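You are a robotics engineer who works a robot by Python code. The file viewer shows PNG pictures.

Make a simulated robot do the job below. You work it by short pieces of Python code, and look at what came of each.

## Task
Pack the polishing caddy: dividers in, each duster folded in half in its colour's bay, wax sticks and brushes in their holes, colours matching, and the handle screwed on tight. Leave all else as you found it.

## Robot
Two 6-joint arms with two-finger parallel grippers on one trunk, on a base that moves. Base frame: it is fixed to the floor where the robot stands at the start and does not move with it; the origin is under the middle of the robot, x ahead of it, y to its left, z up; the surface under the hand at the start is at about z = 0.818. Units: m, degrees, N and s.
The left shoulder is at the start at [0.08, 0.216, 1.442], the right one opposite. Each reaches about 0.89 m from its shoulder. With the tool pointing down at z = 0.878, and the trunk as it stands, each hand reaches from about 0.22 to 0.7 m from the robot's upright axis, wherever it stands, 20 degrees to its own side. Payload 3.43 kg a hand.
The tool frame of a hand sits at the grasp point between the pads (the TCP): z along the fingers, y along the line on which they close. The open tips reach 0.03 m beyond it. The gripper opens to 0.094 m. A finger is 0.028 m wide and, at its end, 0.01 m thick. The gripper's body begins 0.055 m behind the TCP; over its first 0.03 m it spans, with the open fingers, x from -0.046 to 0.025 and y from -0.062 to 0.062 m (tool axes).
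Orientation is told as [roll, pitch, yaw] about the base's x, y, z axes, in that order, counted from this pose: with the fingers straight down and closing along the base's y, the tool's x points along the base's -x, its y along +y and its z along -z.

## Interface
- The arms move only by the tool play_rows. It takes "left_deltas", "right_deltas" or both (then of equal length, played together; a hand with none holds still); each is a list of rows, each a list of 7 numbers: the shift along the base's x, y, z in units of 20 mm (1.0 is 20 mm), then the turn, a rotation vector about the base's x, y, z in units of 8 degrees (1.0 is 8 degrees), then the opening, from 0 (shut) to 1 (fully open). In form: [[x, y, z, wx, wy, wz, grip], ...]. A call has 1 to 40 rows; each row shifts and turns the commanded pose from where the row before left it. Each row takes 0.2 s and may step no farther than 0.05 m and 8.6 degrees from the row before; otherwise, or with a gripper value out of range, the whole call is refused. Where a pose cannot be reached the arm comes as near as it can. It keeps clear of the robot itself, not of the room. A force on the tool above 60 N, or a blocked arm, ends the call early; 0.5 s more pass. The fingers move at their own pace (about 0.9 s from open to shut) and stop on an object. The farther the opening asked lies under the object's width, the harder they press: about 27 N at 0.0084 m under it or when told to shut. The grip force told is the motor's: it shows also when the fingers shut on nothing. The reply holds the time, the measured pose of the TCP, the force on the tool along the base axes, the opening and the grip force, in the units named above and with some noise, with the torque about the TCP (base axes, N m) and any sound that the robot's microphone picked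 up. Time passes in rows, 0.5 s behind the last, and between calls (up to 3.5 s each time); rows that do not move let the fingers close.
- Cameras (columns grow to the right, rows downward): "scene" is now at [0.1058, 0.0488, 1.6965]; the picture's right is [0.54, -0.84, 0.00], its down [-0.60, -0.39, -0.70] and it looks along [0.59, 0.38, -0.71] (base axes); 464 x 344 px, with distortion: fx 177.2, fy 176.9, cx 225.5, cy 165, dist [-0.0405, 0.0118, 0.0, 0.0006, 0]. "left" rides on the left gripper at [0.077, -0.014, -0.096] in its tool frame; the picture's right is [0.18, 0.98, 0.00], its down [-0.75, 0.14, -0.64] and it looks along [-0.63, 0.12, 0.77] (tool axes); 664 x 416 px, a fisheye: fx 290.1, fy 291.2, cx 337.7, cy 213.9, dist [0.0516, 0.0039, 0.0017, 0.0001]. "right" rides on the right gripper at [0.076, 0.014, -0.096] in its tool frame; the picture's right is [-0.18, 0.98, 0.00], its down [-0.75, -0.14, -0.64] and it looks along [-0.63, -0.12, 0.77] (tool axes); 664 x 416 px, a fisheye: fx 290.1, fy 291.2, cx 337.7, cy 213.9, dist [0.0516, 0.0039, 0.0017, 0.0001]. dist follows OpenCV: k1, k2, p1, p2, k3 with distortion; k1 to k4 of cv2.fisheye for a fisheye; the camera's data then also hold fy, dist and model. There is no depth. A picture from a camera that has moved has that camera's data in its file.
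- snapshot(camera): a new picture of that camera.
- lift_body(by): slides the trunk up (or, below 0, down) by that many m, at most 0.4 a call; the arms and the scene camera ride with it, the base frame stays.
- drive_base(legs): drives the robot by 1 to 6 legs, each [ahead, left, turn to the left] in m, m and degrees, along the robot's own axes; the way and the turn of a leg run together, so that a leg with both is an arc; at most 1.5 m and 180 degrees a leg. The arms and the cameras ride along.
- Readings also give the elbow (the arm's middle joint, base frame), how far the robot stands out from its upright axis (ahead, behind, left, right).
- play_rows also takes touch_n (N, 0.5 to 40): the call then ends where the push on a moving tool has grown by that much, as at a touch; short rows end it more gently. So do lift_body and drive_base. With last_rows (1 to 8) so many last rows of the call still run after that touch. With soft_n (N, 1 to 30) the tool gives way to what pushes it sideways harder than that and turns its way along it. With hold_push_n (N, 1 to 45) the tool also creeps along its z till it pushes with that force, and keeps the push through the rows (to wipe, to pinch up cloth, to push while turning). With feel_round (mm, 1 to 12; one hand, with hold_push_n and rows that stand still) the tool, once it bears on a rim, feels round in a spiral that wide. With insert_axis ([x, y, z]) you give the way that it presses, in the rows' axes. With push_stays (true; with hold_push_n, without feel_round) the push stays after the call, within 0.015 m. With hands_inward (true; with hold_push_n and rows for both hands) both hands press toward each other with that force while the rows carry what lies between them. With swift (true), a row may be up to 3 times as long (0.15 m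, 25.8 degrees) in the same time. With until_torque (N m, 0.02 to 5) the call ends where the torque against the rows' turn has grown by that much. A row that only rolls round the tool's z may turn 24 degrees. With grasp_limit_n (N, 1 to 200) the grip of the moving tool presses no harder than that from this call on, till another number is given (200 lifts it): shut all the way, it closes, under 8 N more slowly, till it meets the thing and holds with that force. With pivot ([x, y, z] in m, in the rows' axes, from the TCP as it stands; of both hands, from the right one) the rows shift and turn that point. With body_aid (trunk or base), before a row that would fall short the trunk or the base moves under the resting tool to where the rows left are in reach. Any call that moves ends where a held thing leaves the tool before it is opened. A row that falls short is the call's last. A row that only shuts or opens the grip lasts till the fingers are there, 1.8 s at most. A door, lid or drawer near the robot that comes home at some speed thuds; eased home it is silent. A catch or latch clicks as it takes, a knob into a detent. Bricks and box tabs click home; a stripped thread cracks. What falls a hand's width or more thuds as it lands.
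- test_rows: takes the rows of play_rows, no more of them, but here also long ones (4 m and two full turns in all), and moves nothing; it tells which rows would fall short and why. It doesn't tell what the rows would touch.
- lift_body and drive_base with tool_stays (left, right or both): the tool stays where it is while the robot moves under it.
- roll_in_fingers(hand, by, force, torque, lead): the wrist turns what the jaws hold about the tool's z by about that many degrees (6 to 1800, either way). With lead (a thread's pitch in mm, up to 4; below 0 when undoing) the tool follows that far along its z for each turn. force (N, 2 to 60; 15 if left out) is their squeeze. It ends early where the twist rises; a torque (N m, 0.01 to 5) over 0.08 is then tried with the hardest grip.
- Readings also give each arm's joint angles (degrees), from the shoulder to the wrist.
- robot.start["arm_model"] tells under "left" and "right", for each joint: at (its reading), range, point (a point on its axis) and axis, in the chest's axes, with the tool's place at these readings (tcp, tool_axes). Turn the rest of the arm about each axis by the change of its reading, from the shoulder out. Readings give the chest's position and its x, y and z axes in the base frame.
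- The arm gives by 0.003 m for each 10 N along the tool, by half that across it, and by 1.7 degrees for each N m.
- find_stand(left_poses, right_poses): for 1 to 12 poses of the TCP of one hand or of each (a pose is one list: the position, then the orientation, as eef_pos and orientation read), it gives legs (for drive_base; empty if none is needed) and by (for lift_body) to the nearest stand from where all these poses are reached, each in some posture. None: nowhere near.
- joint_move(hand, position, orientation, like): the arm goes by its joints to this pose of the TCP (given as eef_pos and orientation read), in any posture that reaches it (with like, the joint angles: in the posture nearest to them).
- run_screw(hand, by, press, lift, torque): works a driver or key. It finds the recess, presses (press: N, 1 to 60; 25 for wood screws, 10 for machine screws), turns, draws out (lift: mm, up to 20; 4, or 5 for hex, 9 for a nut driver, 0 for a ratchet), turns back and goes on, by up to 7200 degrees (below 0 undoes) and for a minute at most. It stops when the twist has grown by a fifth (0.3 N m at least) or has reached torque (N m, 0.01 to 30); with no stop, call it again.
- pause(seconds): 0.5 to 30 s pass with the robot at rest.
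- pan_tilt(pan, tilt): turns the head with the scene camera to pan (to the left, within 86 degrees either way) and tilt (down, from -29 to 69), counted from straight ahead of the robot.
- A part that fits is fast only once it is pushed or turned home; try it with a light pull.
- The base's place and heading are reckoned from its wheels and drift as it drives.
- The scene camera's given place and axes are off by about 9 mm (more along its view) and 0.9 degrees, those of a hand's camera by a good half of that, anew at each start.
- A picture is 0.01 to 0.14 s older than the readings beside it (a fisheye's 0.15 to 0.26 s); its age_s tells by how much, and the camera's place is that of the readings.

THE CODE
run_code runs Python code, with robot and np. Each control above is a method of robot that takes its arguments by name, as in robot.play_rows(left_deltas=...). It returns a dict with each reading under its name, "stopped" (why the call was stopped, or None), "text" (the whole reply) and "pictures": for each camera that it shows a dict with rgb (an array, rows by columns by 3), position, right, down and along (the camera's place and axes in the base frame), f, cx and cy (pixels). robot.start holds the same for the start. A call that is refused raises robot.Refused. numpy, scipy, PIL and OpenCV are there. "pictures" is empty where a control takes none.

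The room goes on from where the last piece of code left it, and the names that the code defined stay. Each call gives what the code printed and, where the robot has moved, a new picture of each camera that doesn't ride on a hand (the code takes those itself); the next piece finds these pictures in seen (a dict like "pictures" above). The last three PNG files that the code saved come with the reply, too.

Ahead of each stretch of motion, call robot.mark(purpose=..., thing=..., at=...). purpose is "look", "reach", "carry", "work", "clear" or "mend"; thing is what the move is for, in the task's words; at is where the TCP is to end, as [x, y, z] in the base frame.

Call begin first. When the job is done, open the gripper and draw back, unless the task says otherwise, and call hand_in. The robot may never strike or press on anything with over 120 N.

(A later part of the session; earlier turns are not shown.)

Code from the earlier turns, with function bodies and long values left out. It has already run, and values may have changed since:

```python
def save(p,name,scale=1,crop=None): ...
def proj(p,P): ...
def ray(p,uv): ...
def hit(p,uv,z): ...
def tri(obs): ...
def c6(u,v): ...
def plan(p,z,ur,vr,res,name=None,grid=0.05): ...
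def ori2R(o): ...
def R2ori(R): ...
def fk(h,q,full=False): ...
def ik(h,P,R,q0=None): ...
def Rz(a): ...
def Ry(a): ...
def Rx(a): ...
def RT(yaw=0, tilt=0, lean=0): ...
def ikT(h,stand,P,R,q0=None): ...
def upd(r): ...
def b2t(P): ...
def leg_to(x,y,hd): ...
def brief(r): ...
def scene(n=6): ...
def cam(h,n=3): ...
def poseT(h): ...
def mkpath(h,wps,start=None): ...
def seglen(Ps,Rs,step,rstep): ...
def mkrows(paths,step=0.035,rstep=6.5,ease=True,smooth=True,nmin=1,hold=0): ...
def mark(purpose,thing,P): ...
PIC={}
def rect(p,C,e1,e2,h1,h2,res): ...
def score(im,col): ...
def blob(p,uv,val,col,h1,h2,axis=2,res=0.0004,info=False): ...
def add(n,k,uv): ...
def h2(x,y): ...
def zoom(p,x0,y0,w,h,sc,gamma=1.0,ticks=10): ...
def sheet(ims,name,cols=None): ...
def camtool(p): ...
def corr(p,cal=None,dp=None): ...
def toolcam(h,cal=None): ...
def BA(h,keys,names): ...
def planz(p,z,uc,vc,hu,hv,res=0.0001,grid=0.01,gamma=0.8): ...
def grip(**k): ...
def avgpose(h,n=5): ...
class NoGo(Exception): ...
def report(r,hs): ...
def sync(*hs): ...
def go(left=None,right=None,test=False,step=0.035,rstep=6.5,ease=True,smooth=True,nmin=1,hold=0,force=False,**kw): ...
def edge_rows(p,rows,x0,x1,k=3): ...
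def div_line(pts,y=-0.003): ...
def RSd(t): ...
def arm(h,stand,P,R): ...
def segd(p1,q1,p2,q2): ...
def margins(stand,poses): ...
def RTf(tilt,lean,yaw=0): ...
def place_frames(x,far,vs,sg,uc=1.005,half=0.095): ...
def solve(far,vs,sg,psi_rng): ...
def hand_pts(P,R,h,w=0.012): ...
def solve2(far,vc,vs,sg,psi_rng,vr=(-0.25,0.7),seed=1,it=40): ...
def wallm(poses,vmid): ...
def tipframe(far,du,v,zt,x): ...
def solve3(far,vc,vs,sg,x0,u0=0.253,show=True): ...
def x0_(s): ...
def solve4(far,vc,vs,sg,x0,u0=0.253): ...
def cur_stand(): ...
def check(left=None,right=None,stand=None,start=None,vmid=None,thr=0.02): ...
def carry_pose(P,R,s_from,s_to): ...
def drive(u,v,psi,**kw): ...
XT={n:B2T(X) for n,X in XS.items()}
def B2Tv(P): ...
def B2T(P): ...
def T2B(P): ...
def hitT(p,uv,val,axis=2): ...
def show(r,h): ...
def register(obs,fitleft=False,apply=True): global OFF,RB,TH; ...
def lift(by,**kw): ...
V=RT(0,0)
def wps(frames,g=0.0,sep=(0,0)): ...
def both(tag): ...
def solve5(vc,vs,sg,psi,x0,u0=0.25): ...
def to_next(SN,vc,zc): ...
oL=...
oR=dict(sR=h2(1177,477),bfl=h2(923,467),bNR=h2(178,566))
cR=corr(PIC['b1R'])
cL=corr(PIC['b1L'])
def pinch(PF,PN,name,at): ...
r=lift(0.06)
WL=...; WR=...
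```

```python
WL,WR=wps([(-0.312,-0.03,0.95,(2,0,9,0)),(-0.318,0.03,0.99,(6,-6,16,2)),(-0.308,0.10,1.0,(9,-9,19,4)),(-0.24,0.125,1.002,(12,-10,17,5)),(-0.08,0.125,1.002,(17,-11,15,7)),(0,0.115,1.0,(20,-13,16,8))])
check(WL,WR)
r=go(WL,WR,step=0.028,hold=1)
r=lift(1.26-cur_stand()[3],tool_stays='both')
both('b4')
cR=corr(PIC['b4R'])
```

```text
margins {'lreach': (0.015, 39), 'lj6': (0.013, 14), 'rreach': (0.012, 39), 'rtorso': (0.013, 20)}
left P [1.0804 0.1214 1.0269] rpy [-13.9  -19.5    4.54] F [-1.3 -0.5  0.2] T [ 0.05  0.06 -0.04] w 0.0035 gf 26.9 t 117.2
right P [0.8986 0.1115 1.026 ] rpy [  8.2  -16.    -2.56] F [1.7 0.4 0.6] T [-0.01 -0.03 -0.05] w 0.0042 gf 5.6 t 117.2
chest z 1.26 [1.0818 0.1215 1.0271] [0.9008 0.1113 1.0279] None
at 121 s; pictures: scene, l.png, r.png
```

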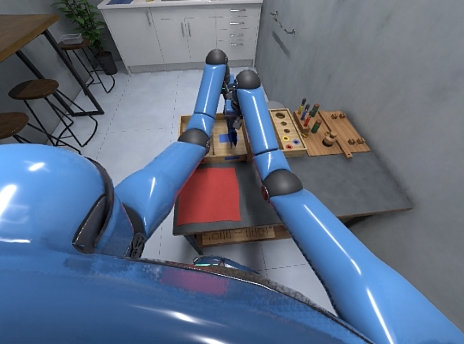

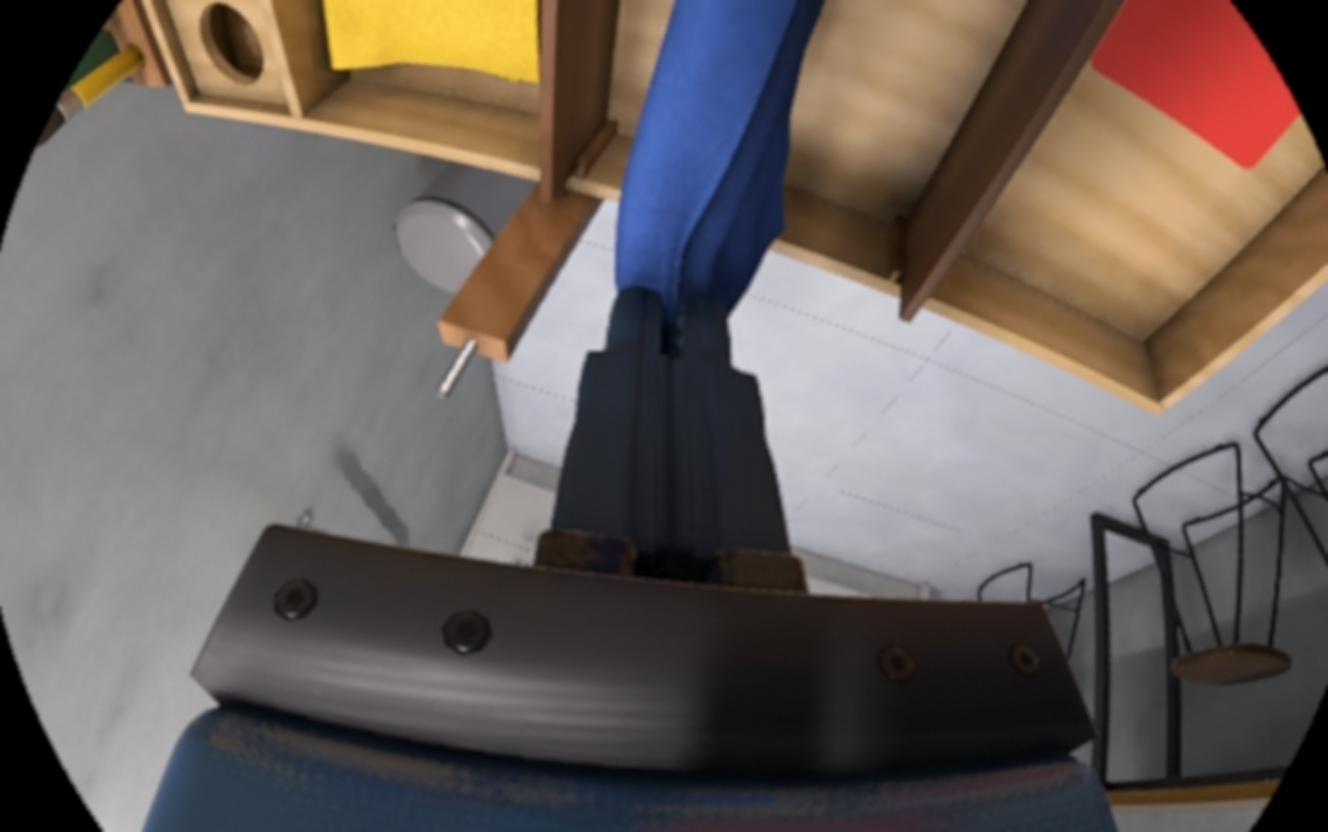

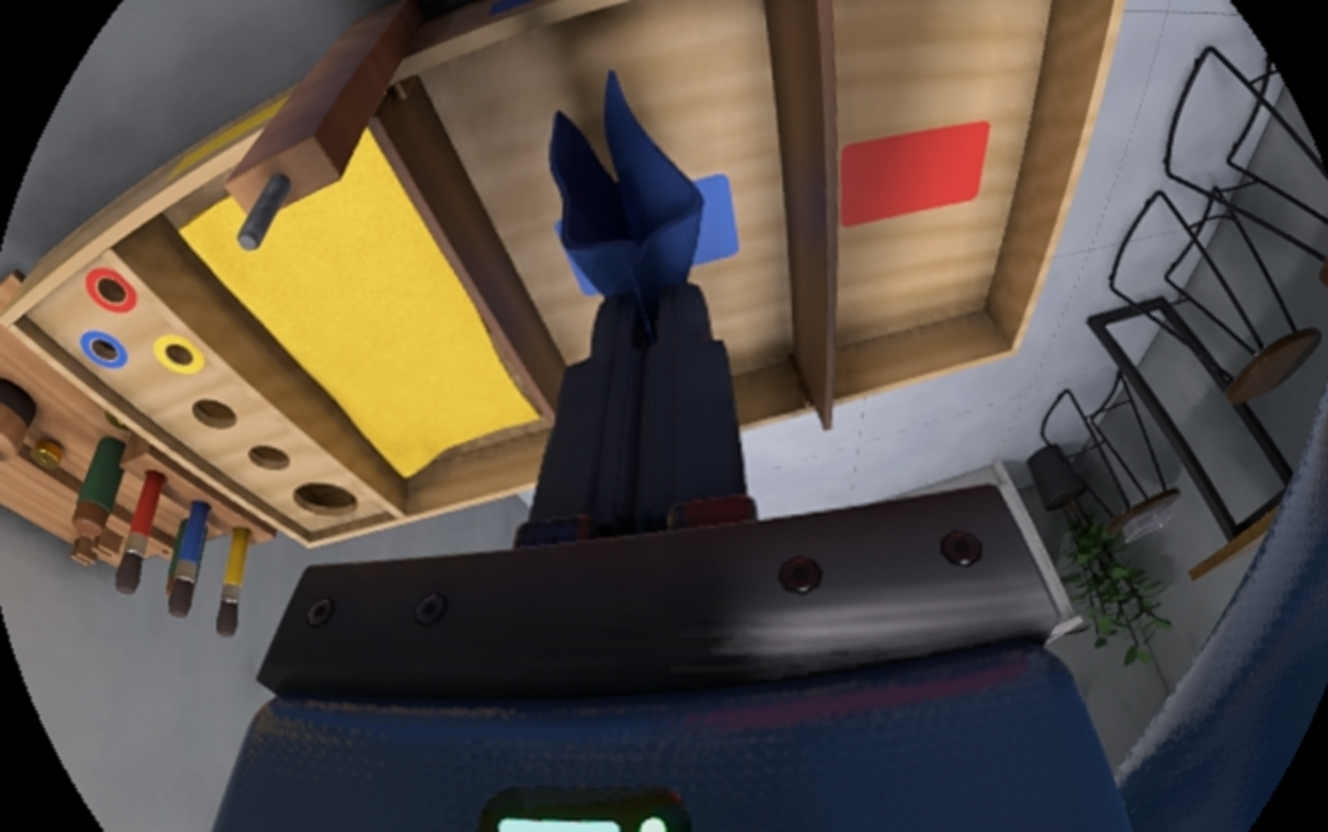

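```python
def autoobs(p,names):
    c=corr(p);o={}
    for n in names:
        col={'R':'r','B':'b','Y':'y'}.get(n[1],'k');hh=(0.045,0.07) if n[0]=='m' else (0.022,0.022)
        o[n]=blob(c,proj(c,T2B(XT[n]))[0],XT[n][2],col,*hh)
    return o
register([(PIC['b4R'],autoobs(PIC['b4R'],['mR','rR','rB','rY','h1','h2']))])
B1=[(0,0.078,0.98,(19,-13,13,7)),(0,0.061,0.945,(19,-13,12,6))]
B2=[(0,0.081,0.934,(19,-11,12,9)),(0,0.122,0.916,(18,-5,13,15)),(0,0.157,0.886,(18,1,14,21)),(0,0.174,0.860,(17,5,15,24))]
WL,WR=wps(B1+B2);check(WL,WR,vmid=0.127,thr=0.025);go(WL,WR,test=True)
```

```text
shift mm [ 0.4208 -6.1215  0.2579] yaw 0.27 sd [0.4271 0.5542] 0.11
{'mR': [-0.2, -0.1], 'rR': [0.1, -0.1], 'rB': [-0.0, -0.1], 'rY': [0.1, -0.2], 'h1': [0.2, -0.2], 'h2': [-0.0, -0.2]}
   margins {'lreach': (0.016, 39), 'rreach': (0.018, 39), 'rpost': (0.016, 21), 'arms': (0.022, 18), 'bay': (0.011, 39)}
8 rows: every row is in reach
at 121 s; pictures: scene
```

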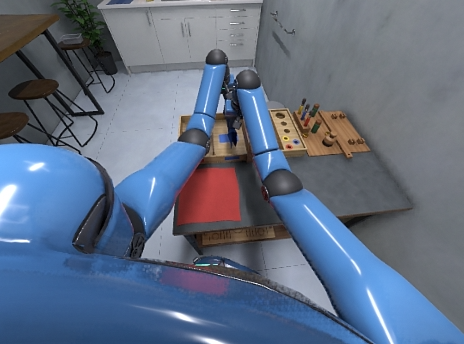

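```python
WL,WR=wps(B1);r=go(WL,WR,step=0.015)
mark('work','blue duster',[1.083,0.17,0.886])
WL,WR=wps(B2);r=go(WL,WR,step=0.015,hold=1)
both('b6')
```

```text
left P [1.0796 0.0667 0.9705] rpy [-13.7  -18.6    4.28] F [-1.5  0.5 -0.1] T [ 0.07  0.06 -0.04] w 0.0035 gf 26.9 t 122.6
right P [0.9012 0.0578 0.97  ] rpy [  6.2  -12.    -1.42] F [0.8 0.3 0.4] T [-0.01 -0.03  0.  ] w 0.0042 gf 6.3 t 122.6
left P [1.0814 0.1702 0.885 ] rpy [  5.4  -17.1   -1.72] F [-0.5  1.   0.1] T [-0.1   0.01  0.02] w 0.0035 gf 27.3 t 125.8
right P [0.9007 0.1634 0.8845] rpy [ 24.5  -13.6   -6.32] F [ 0.6  0.2 -0.6] T [-0.04  0.04  0.03] w 0.0039 gf 5.3 t 125.8
at 126 s; pictures: scene, l.png, r.png
```

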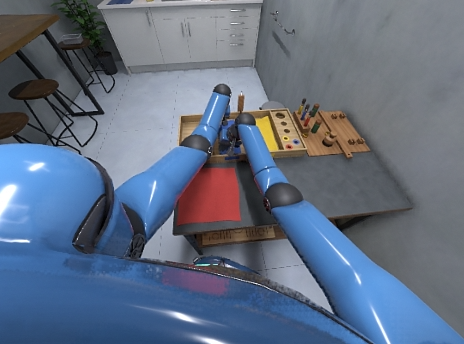

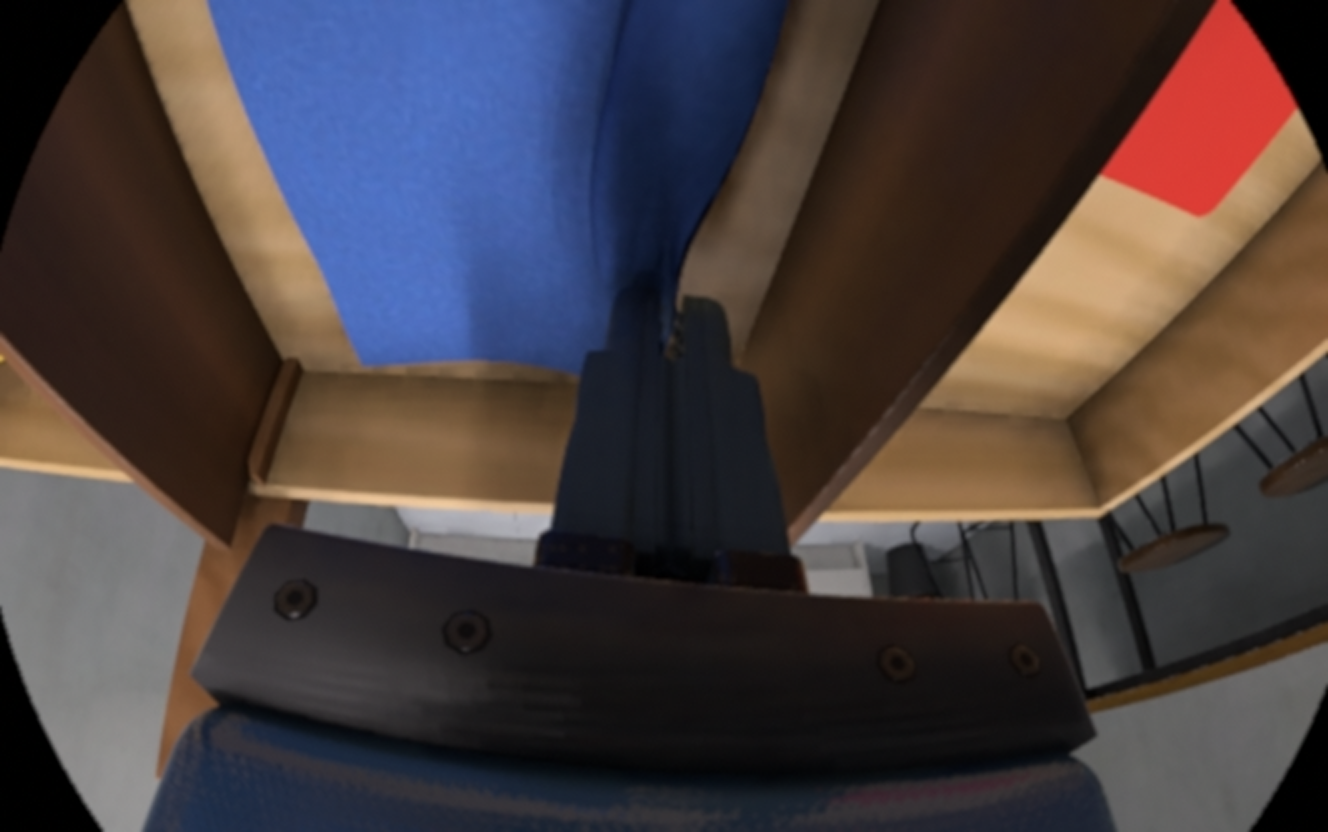

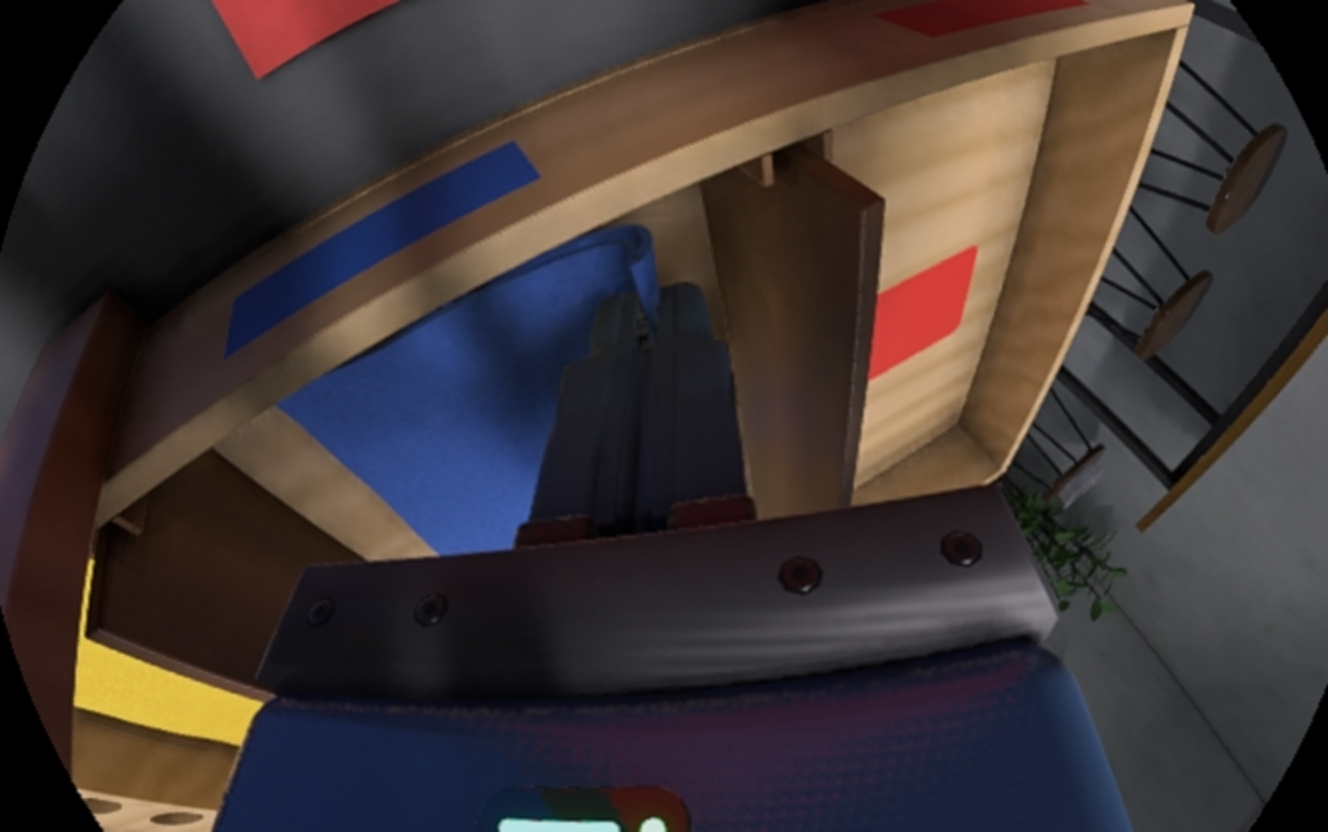

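```python
mark('clear','blue duster',[1.05,0.16,1.0])
r=grip(left=0.24,right=0.24)
WL,WR=wps([(-0.002,0.170,0.892,(17,3,15,21),0.33),(-0.02,0.165,0.975,(18,-6,17,12),0.42)]);check(WL,WR,vmid=0.127)
r=go(WL,WR,step=0.03,hold=1)
both('b7')
sheet([plan(corr(PIC['b7R']),0.83,(0.84,1.18),(0.02,0.25),0.0005),plan(corr(PIC['b7L']),0.83,(0.84,1.18),(0.02,0.25),0.0005)],'z1.png')
```

```text
margins {'lreach': (0.015, 0), 'rreach': (0.017, 0), 'rpost': (0.018, 0), 'arms': (0.006, 39), 'bay': (0.011, 0)}
left P [1.0618 0.1683 1.0011] rpy [ -6.5  -17.6    1.98] F [ 0.1  0.3 -0.3] T [ 0.03  0.02 -0.03] w 0.0397 gf 0.0 t 129.0
right P [0.8784 0.1593 1.0003] rpy [ 12.7  -16.7   -3.32] F [-0.6 -0.1 -0.7] T [-0.01  0.03 -0.01] w 0.04 gf 0.1 t 129.0
at 129 s; pictures: scene, l.png, r.png, z1.png
```

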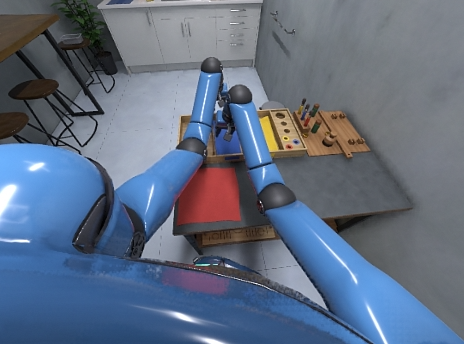

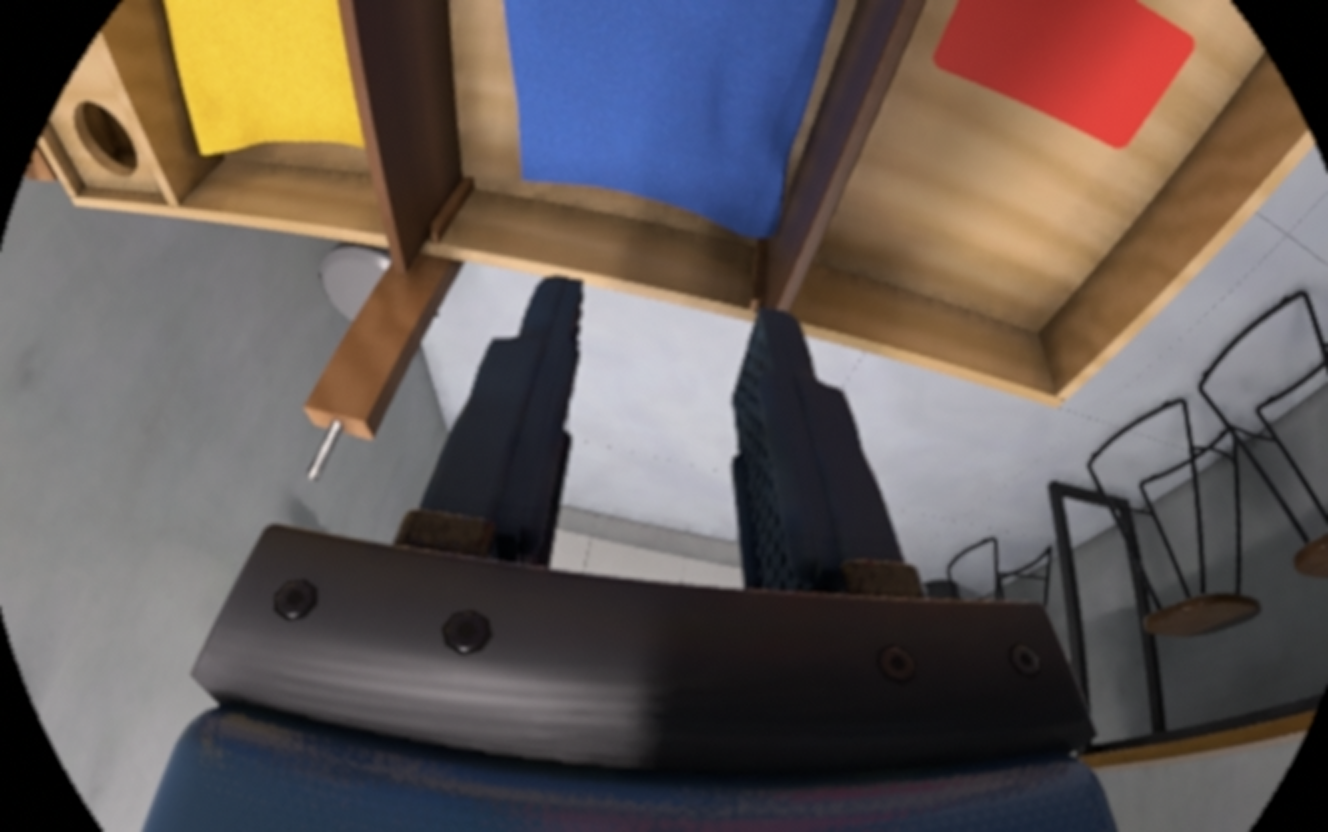

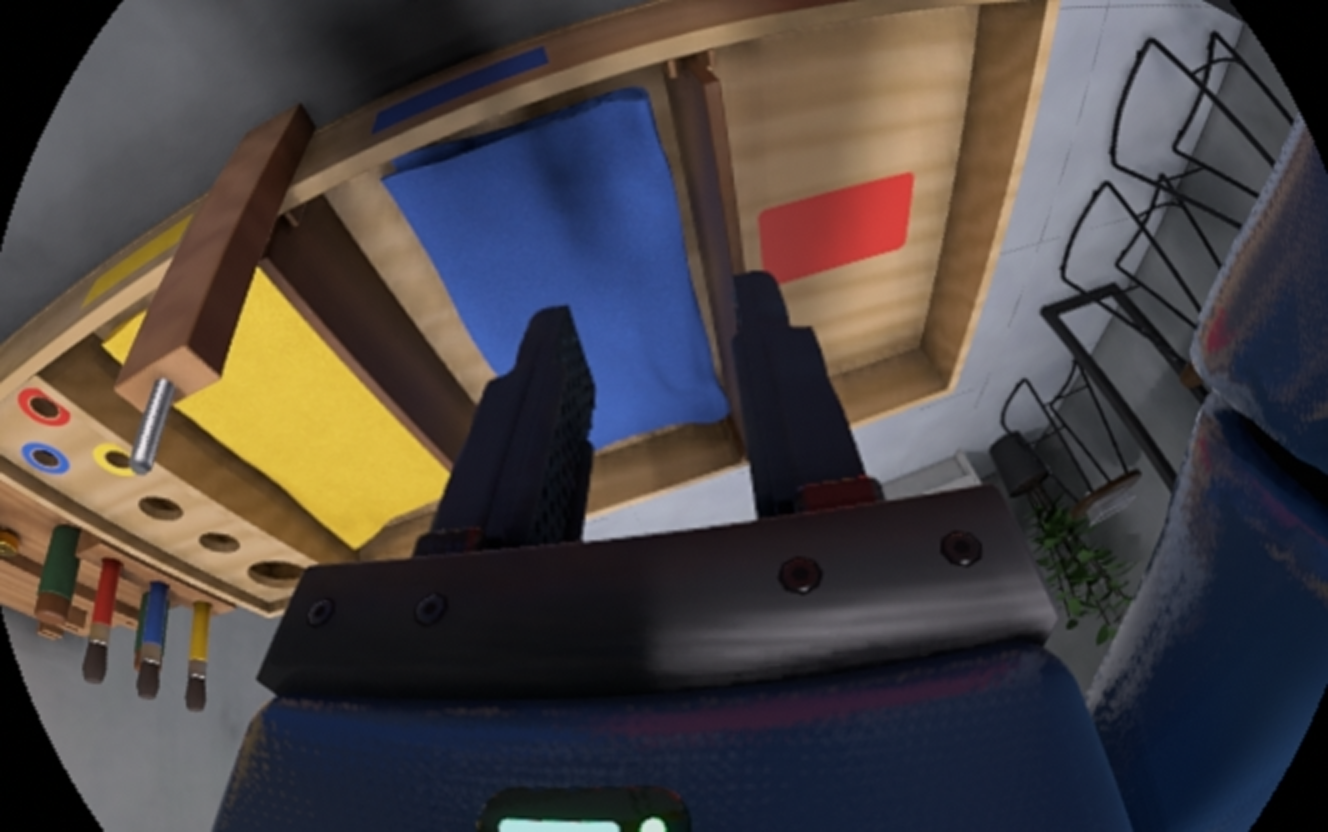

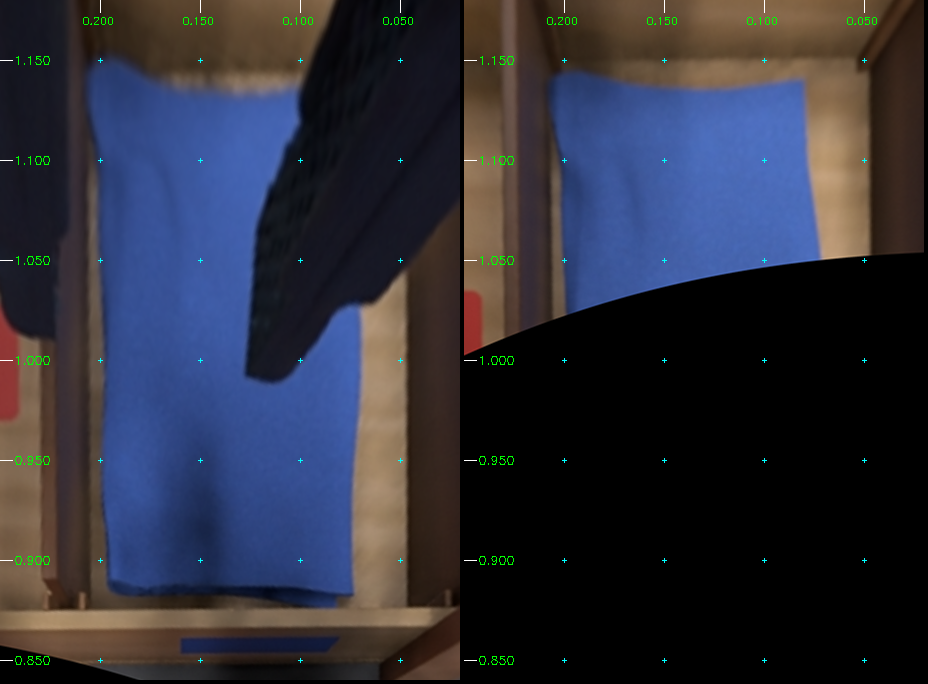

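```python
SR=(0.25,0.376,-27)
print({k:round(float(v),3) for k,v in margins(SR+(1.39,),tipframe('left',-0.305,0.2445,0.823,[0]*6)).items() if v<0.03})
mark('reach','red duster',[0.787,0.244,0.853])
s1,SR4,tl,tr_=to_next(SR,0.2445,1.39)
tl=carry_pose([0.77,0.25,0.935],RT(0,6),SR4,s1)
WL=[([0.92,0.15,1.085],RT(0,15,-7),0.42),([0.80,0.10,1.04],RT(0,12,-5),0.42),(tl[0],tl[1],0.42)];WR=[([0.74,0.13,1.075],RT(0,21,6),0.42),([0.63,0.085,1.01],RT(0,18,2),0.42),(tr_[0],tr_[1],0.42)]
check(WL,WR,thr=0.025);go(WL,WR,test=True)
```

```text
{'rtorso': 0.023, 'arms': 0.022}
chest z 1.3915 [1.0613 0.1687 1.1295] [0.879  0.1594 1.1299] None
   margins {'lj6': (-0.022, 26), 'rj6': (0.004, 22), 'rtorso': (0.019, 16), 'arms': (0.008, 0)}
13 rows: left hand would fall short: row 6, 7, 8 (row 6: joint 5 at its end (1 is at the shoulder); short by 0.012 m and 1.0 degrees; another posture of the arm reaches the last pose; with body_aid the robot looks for a place from which the rows are in reach)
at 131 s; pictures: scene
```

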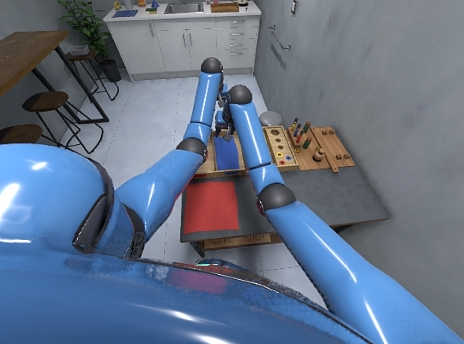

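```python
r=drive(0.25,0.376,-27)
WL=[([0.92,0.30,1.05],RT(0,16,-9),0.42),([0.80,0.26,0.975],RT(0,11,-6),0.42),([0.778,0.25,0.93],RT(0,6,-2),0.42)];WR=[([0.735,0.28,1.05],RT(0,20,5),0.42),([0.62,0.245,0.975],RT(0,16,2),0.42),([0.598,0.24,0.93],RT(0,10),0.42)]
check(WL,WR,thr=0.025)
r=go(WL,WR,step=0.04,hold=1)
both('r1')
```

```text
stopped: None | t 133.5
  left [1.063  0.3418 1.1308] [-6.6, -17.6, 24.5] F [-0.1, -0.4, 1.7] w 0.0397 q [10.0, 52.8, 0.0, 66.7, 0.6, -100.6, 17.9]
  right [0.8799 0.331  1.13  ] [12.7, -16.7, 19.3] F [0.1, -0.3, -0.1] w 0.04 q [-39.7, 53.3, 0.0, 65.2, 7.8, -98.8, 16.8]
  base [0.2528 0.3808] -26.42302333440777 chest z 1.3901
   margins {'lj6': (0.018, 29), 'rj6': (0.014, 26), 'rtorso': (0.024, 32), 'arms': (0.01, 0)}
left P [0.777  0.2489 0.9292] rpy [-2.1  -6.3   0.18] F [-0.3 -0.2  0.3] T [0.03 0.01 0.  ] w 0.0397 gf 0.1 t 136.4
right P [0.5976 0.2388 0.9306] rpy [  0.1  -10.4   -0.32] F [ 0.7 -0.4 -0.2] T [ 0.01 -0.    0.02] w 0.04 gf 0.1 t 136.4
at 136 s; pictures: scene, l.png, r.png
```

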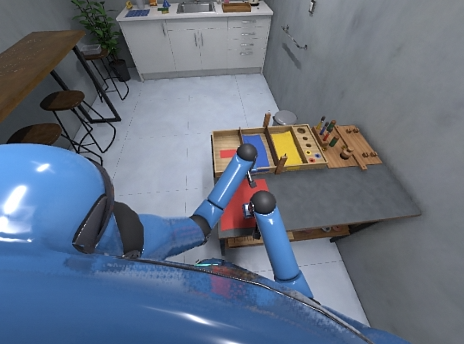

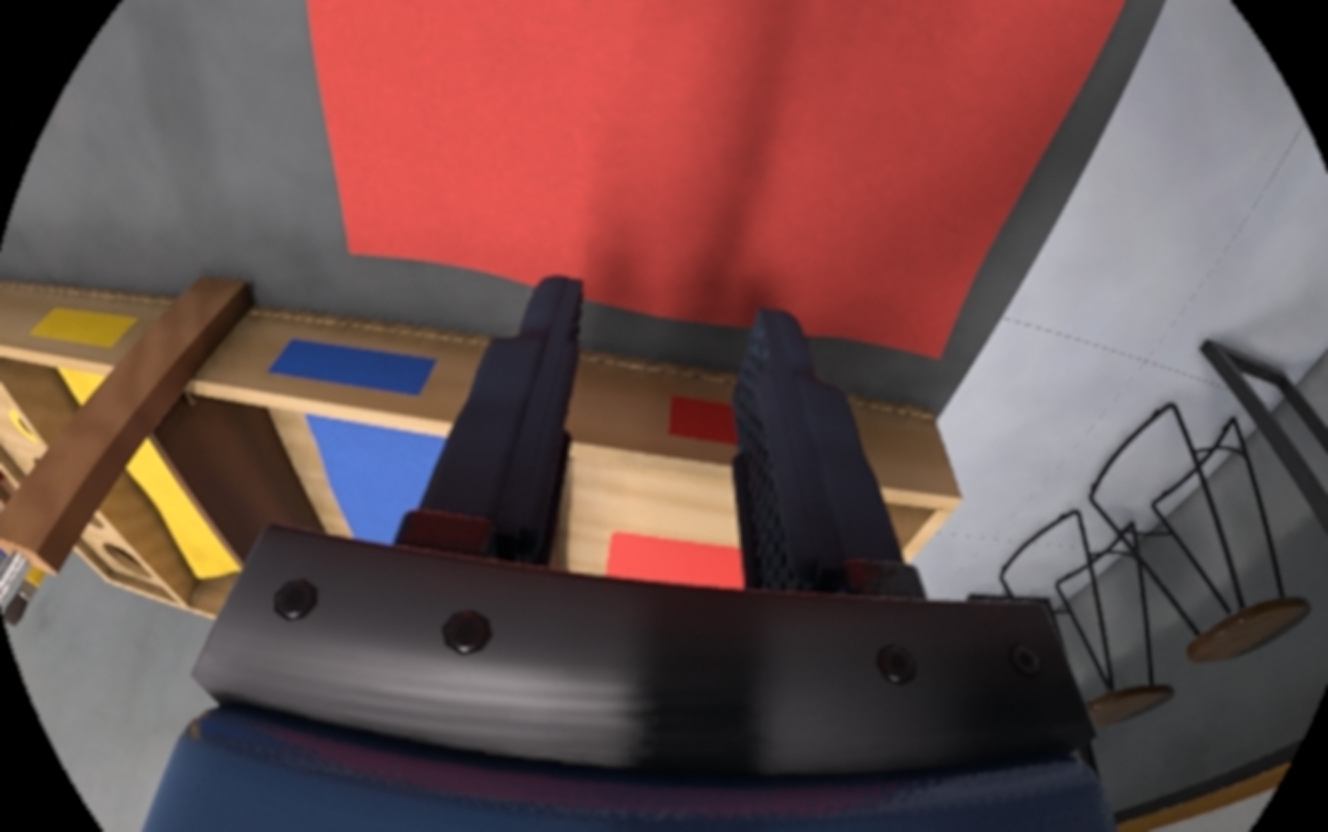

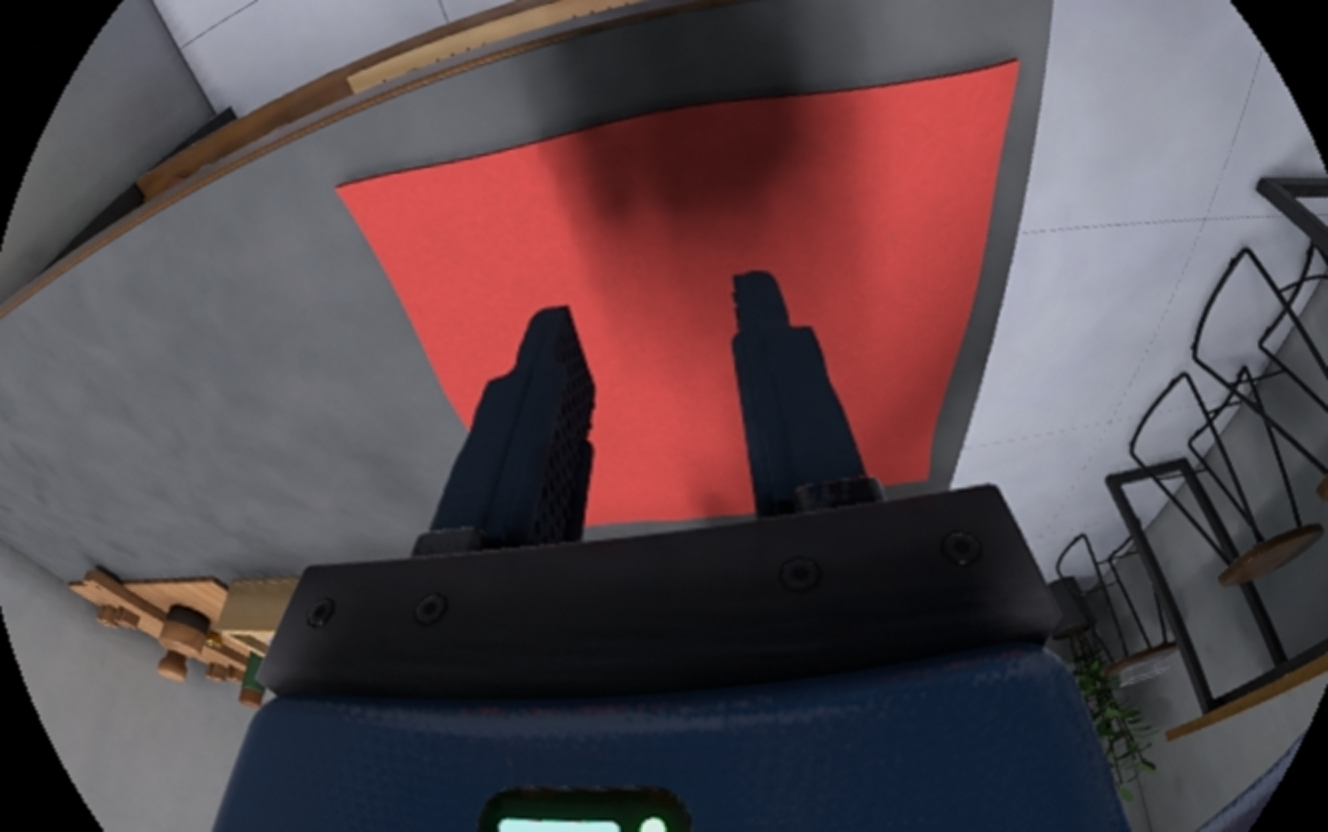

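```python
r=None
PIC['r2L']=cam('left');PIC['r2R']=cam('right')
cR=corr(PIC['r2R']);cL=corr(PIC['r2L'])
sheet([plan(cR,0.821,(0.54,0.88),(0.07,0.40),0.0005),plan(cL,0.821,(0.54,0.88),(0.07,0.40),0.0005)],'z1.png')
print(hitT(cR,[h2(335,187),h2(1019,59),h2(930,481)],0.821),hitT(cL,[h2(349,253),h2(941,359)],0.821))
print(hitT(cL,h2(353,367),0.8545,0),XT['sB'])
```

```text
[[0.5672 0.1236 0.821 ]
 [0.5684 0.3735 0.821 ]
 [0.8254 0.3712 0.821 ]] [[0.8215 0.1188 0.821 ]
 [0.8235 0.3719 0.821 ]]
[[0.8545 0.1299 0.8525]] [0.8547 0.1268 0.8482]
at 136 s; pictures: z1.png
```

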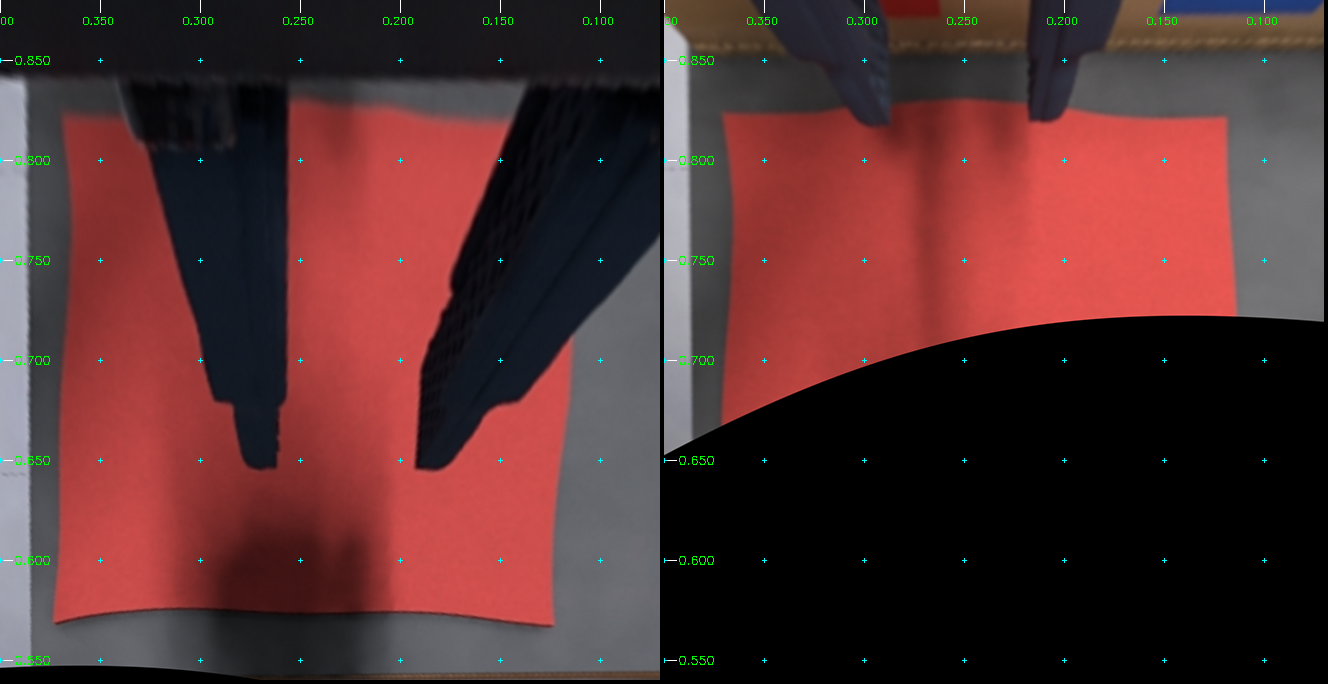

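```python
pinch([0.785,0.2428],[0.600,0.2472],'red duster',[1.083,0.335,0.886])
r=lift(0.06);report(r,['left','right']);both('r3')
```

```text
margins {}
left P [0.7853 0.2407 0.8569] rpy [ 0.   -0.2  -0.02] F [0.2 1.2 0.2] T [0.   0.   0.02] w 0.0397 gf 0.0 t 137.9
right P [0.6007 0.2468 0.8565] rpy [0.   0.1  0.08] F [0.  0.  0.2] T [-0.02 -0.02 -0.04] w 0.04 gf 0.1 t 137.9
left P [0.7859 0.2416 0.8511] rpy [ 0.   -0.4   0.08] F [0.8 0.8 7.5] T [ 0.06  0.02 -0.02] w 0.0397 gf 0.0 t 138.9
right P [0.6001 0.2472 0.8534] rpy [0.   0.   0.08] F [-0.5 -1.2  4.9] T [-0.03  0.05 -0.02] w 0.04 gf 0.1 t 138.9
   ! left_mean force : [0.44, 0.12, 2.87]
   ! right_mean force : [0.23, -0.31, 3.05]
left P [0.7857 0.242  0.8511] rpy [-0.2  -0.2   0.18] F [-0.9  0.6  5.9] T [ 0.03 -0.02  0.03] w 0.0045 gf 5.2 t 144.2
right P [0.6005 0.2475 0.8532] rpy [-0.1   0.    0.18] F [-1.3 -1.4  8.3] T [0.   0.05 0.03] w 0.0047 gf 3.5 t 144.2
chest z 1.4501 [0.7848 0.2406 0.9093] [0.601  0.2465 0.9097] None
left P [0.7848 0.2406 0.9093] rpy [-0.1  -0.1   0.18] F [-0.4  0.3 -0.3] T [-0.02 -0.    0.03] w 0.0045 gf 3.7 t 145.5
right P [0.601  0.2465 0.9097] rpy [0.   0.4  0.08] F [-0.4  0.4  0.4] T [-0.03  0.02  0.  ] w 0.0042 gf 2.9 t 145.5
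at 146 s; pictures: scene, l.png, r.png
```

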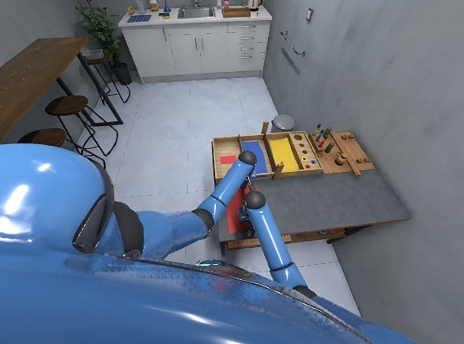

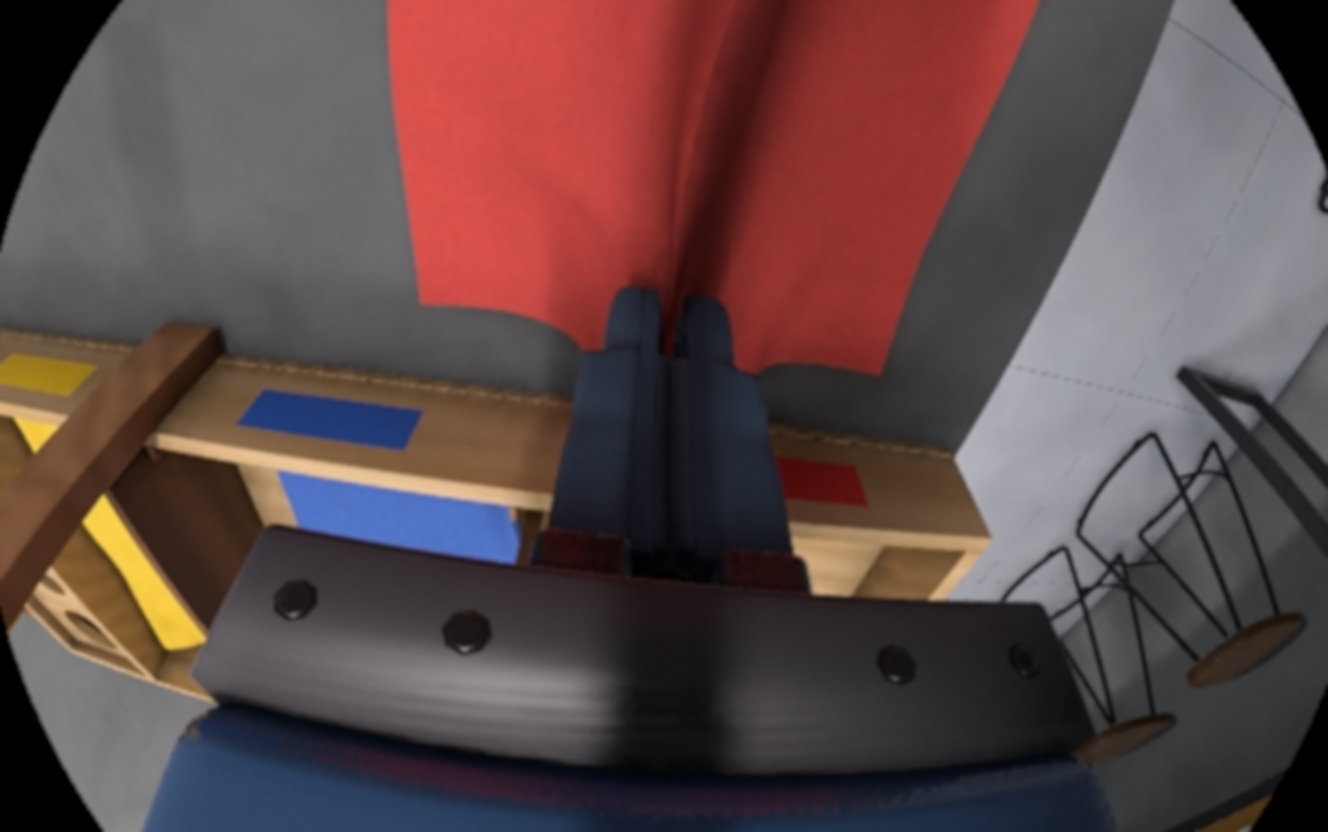

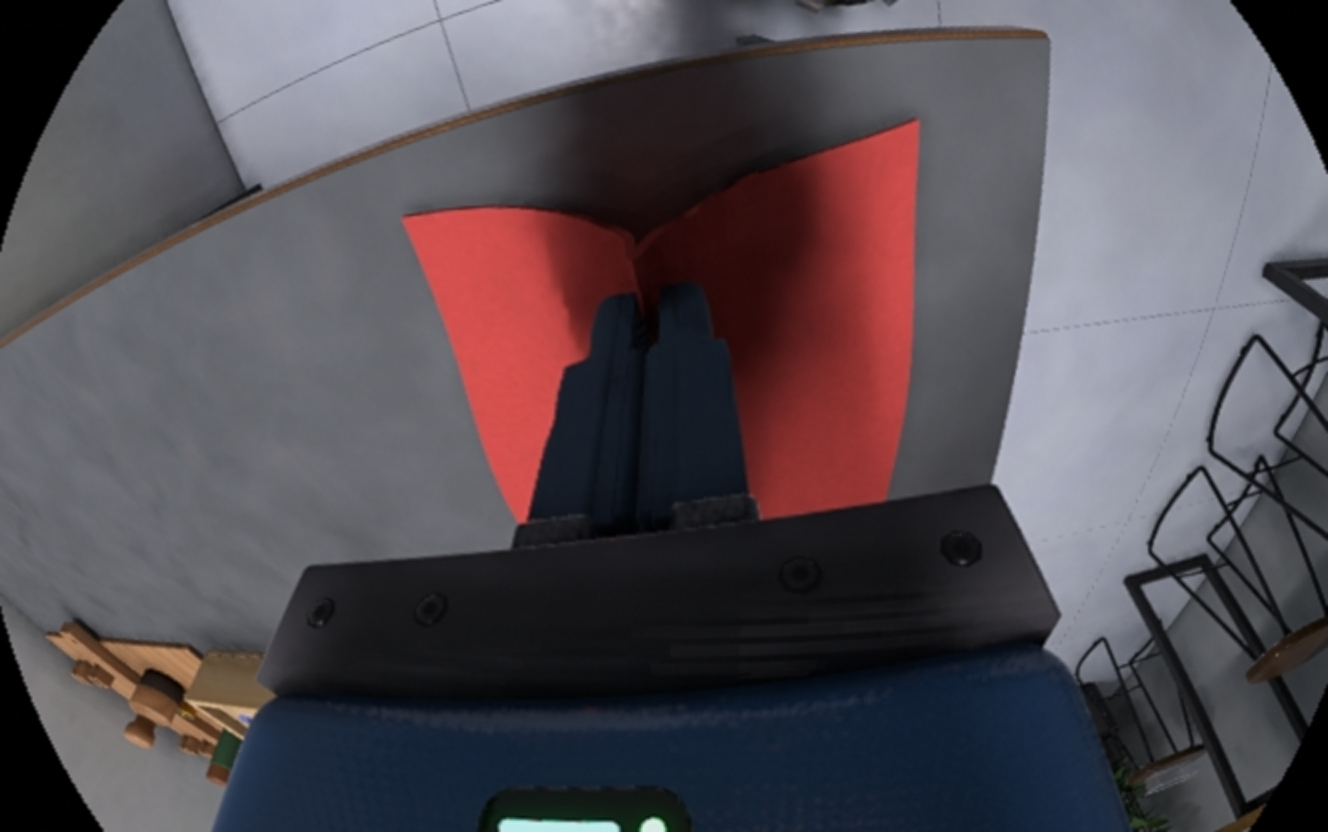

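```python
WL,WR=wps([(-0.309,0.25,0.95,(4,-3,10,0)),(-0.305,0.265,0.995,(9,-8,18,3)),(-0.24,0.28,1.002,(12,-10,17,5)),(-0.08,0.28,1.002,(17,-11,15,7)),(0,0.272,1.0,(21,-13,17,8))])
check(WL,WR)
r=go(WL,WR,step=0.028,hold=1)
r=lift(1.26-cur_stand()[3],tool_stays='both')
both('r4')
register([(PIC['r4R'],autoobs(PIC['r4R'],['rR','rB','rY']))],apply=False)
```

```text
margins {'lreach': (0.009, 39), 'rreach': (0.019, 39)}
left P [1.0795 0.2804 1.0256] rpy [-13.6  -20.5    4.48] F [ 0.1 -0.4 -0.7] T [ 0.04 -0.01 -0.02] w 0.0044 gf 4.0 t 149.7
right P [0.8999 0.2688 1.0268] rpy [  8.5  -17.    -2.42] F [ 0.9  0.3 -0.2] T [-0.   -0.01  0.01] w 0.0042 gf 3.5 t 149.7
chest z 1.2613 [1.0809 0.2791 1.0263] [0.8993 0.269  1.0268] None
shift mm [11.7879  0.7966 -0.4056] yaw -0.17 sd [3.1781 3.1612] 0.87
at 153 s; pictures: scene, l.png, r.png
```

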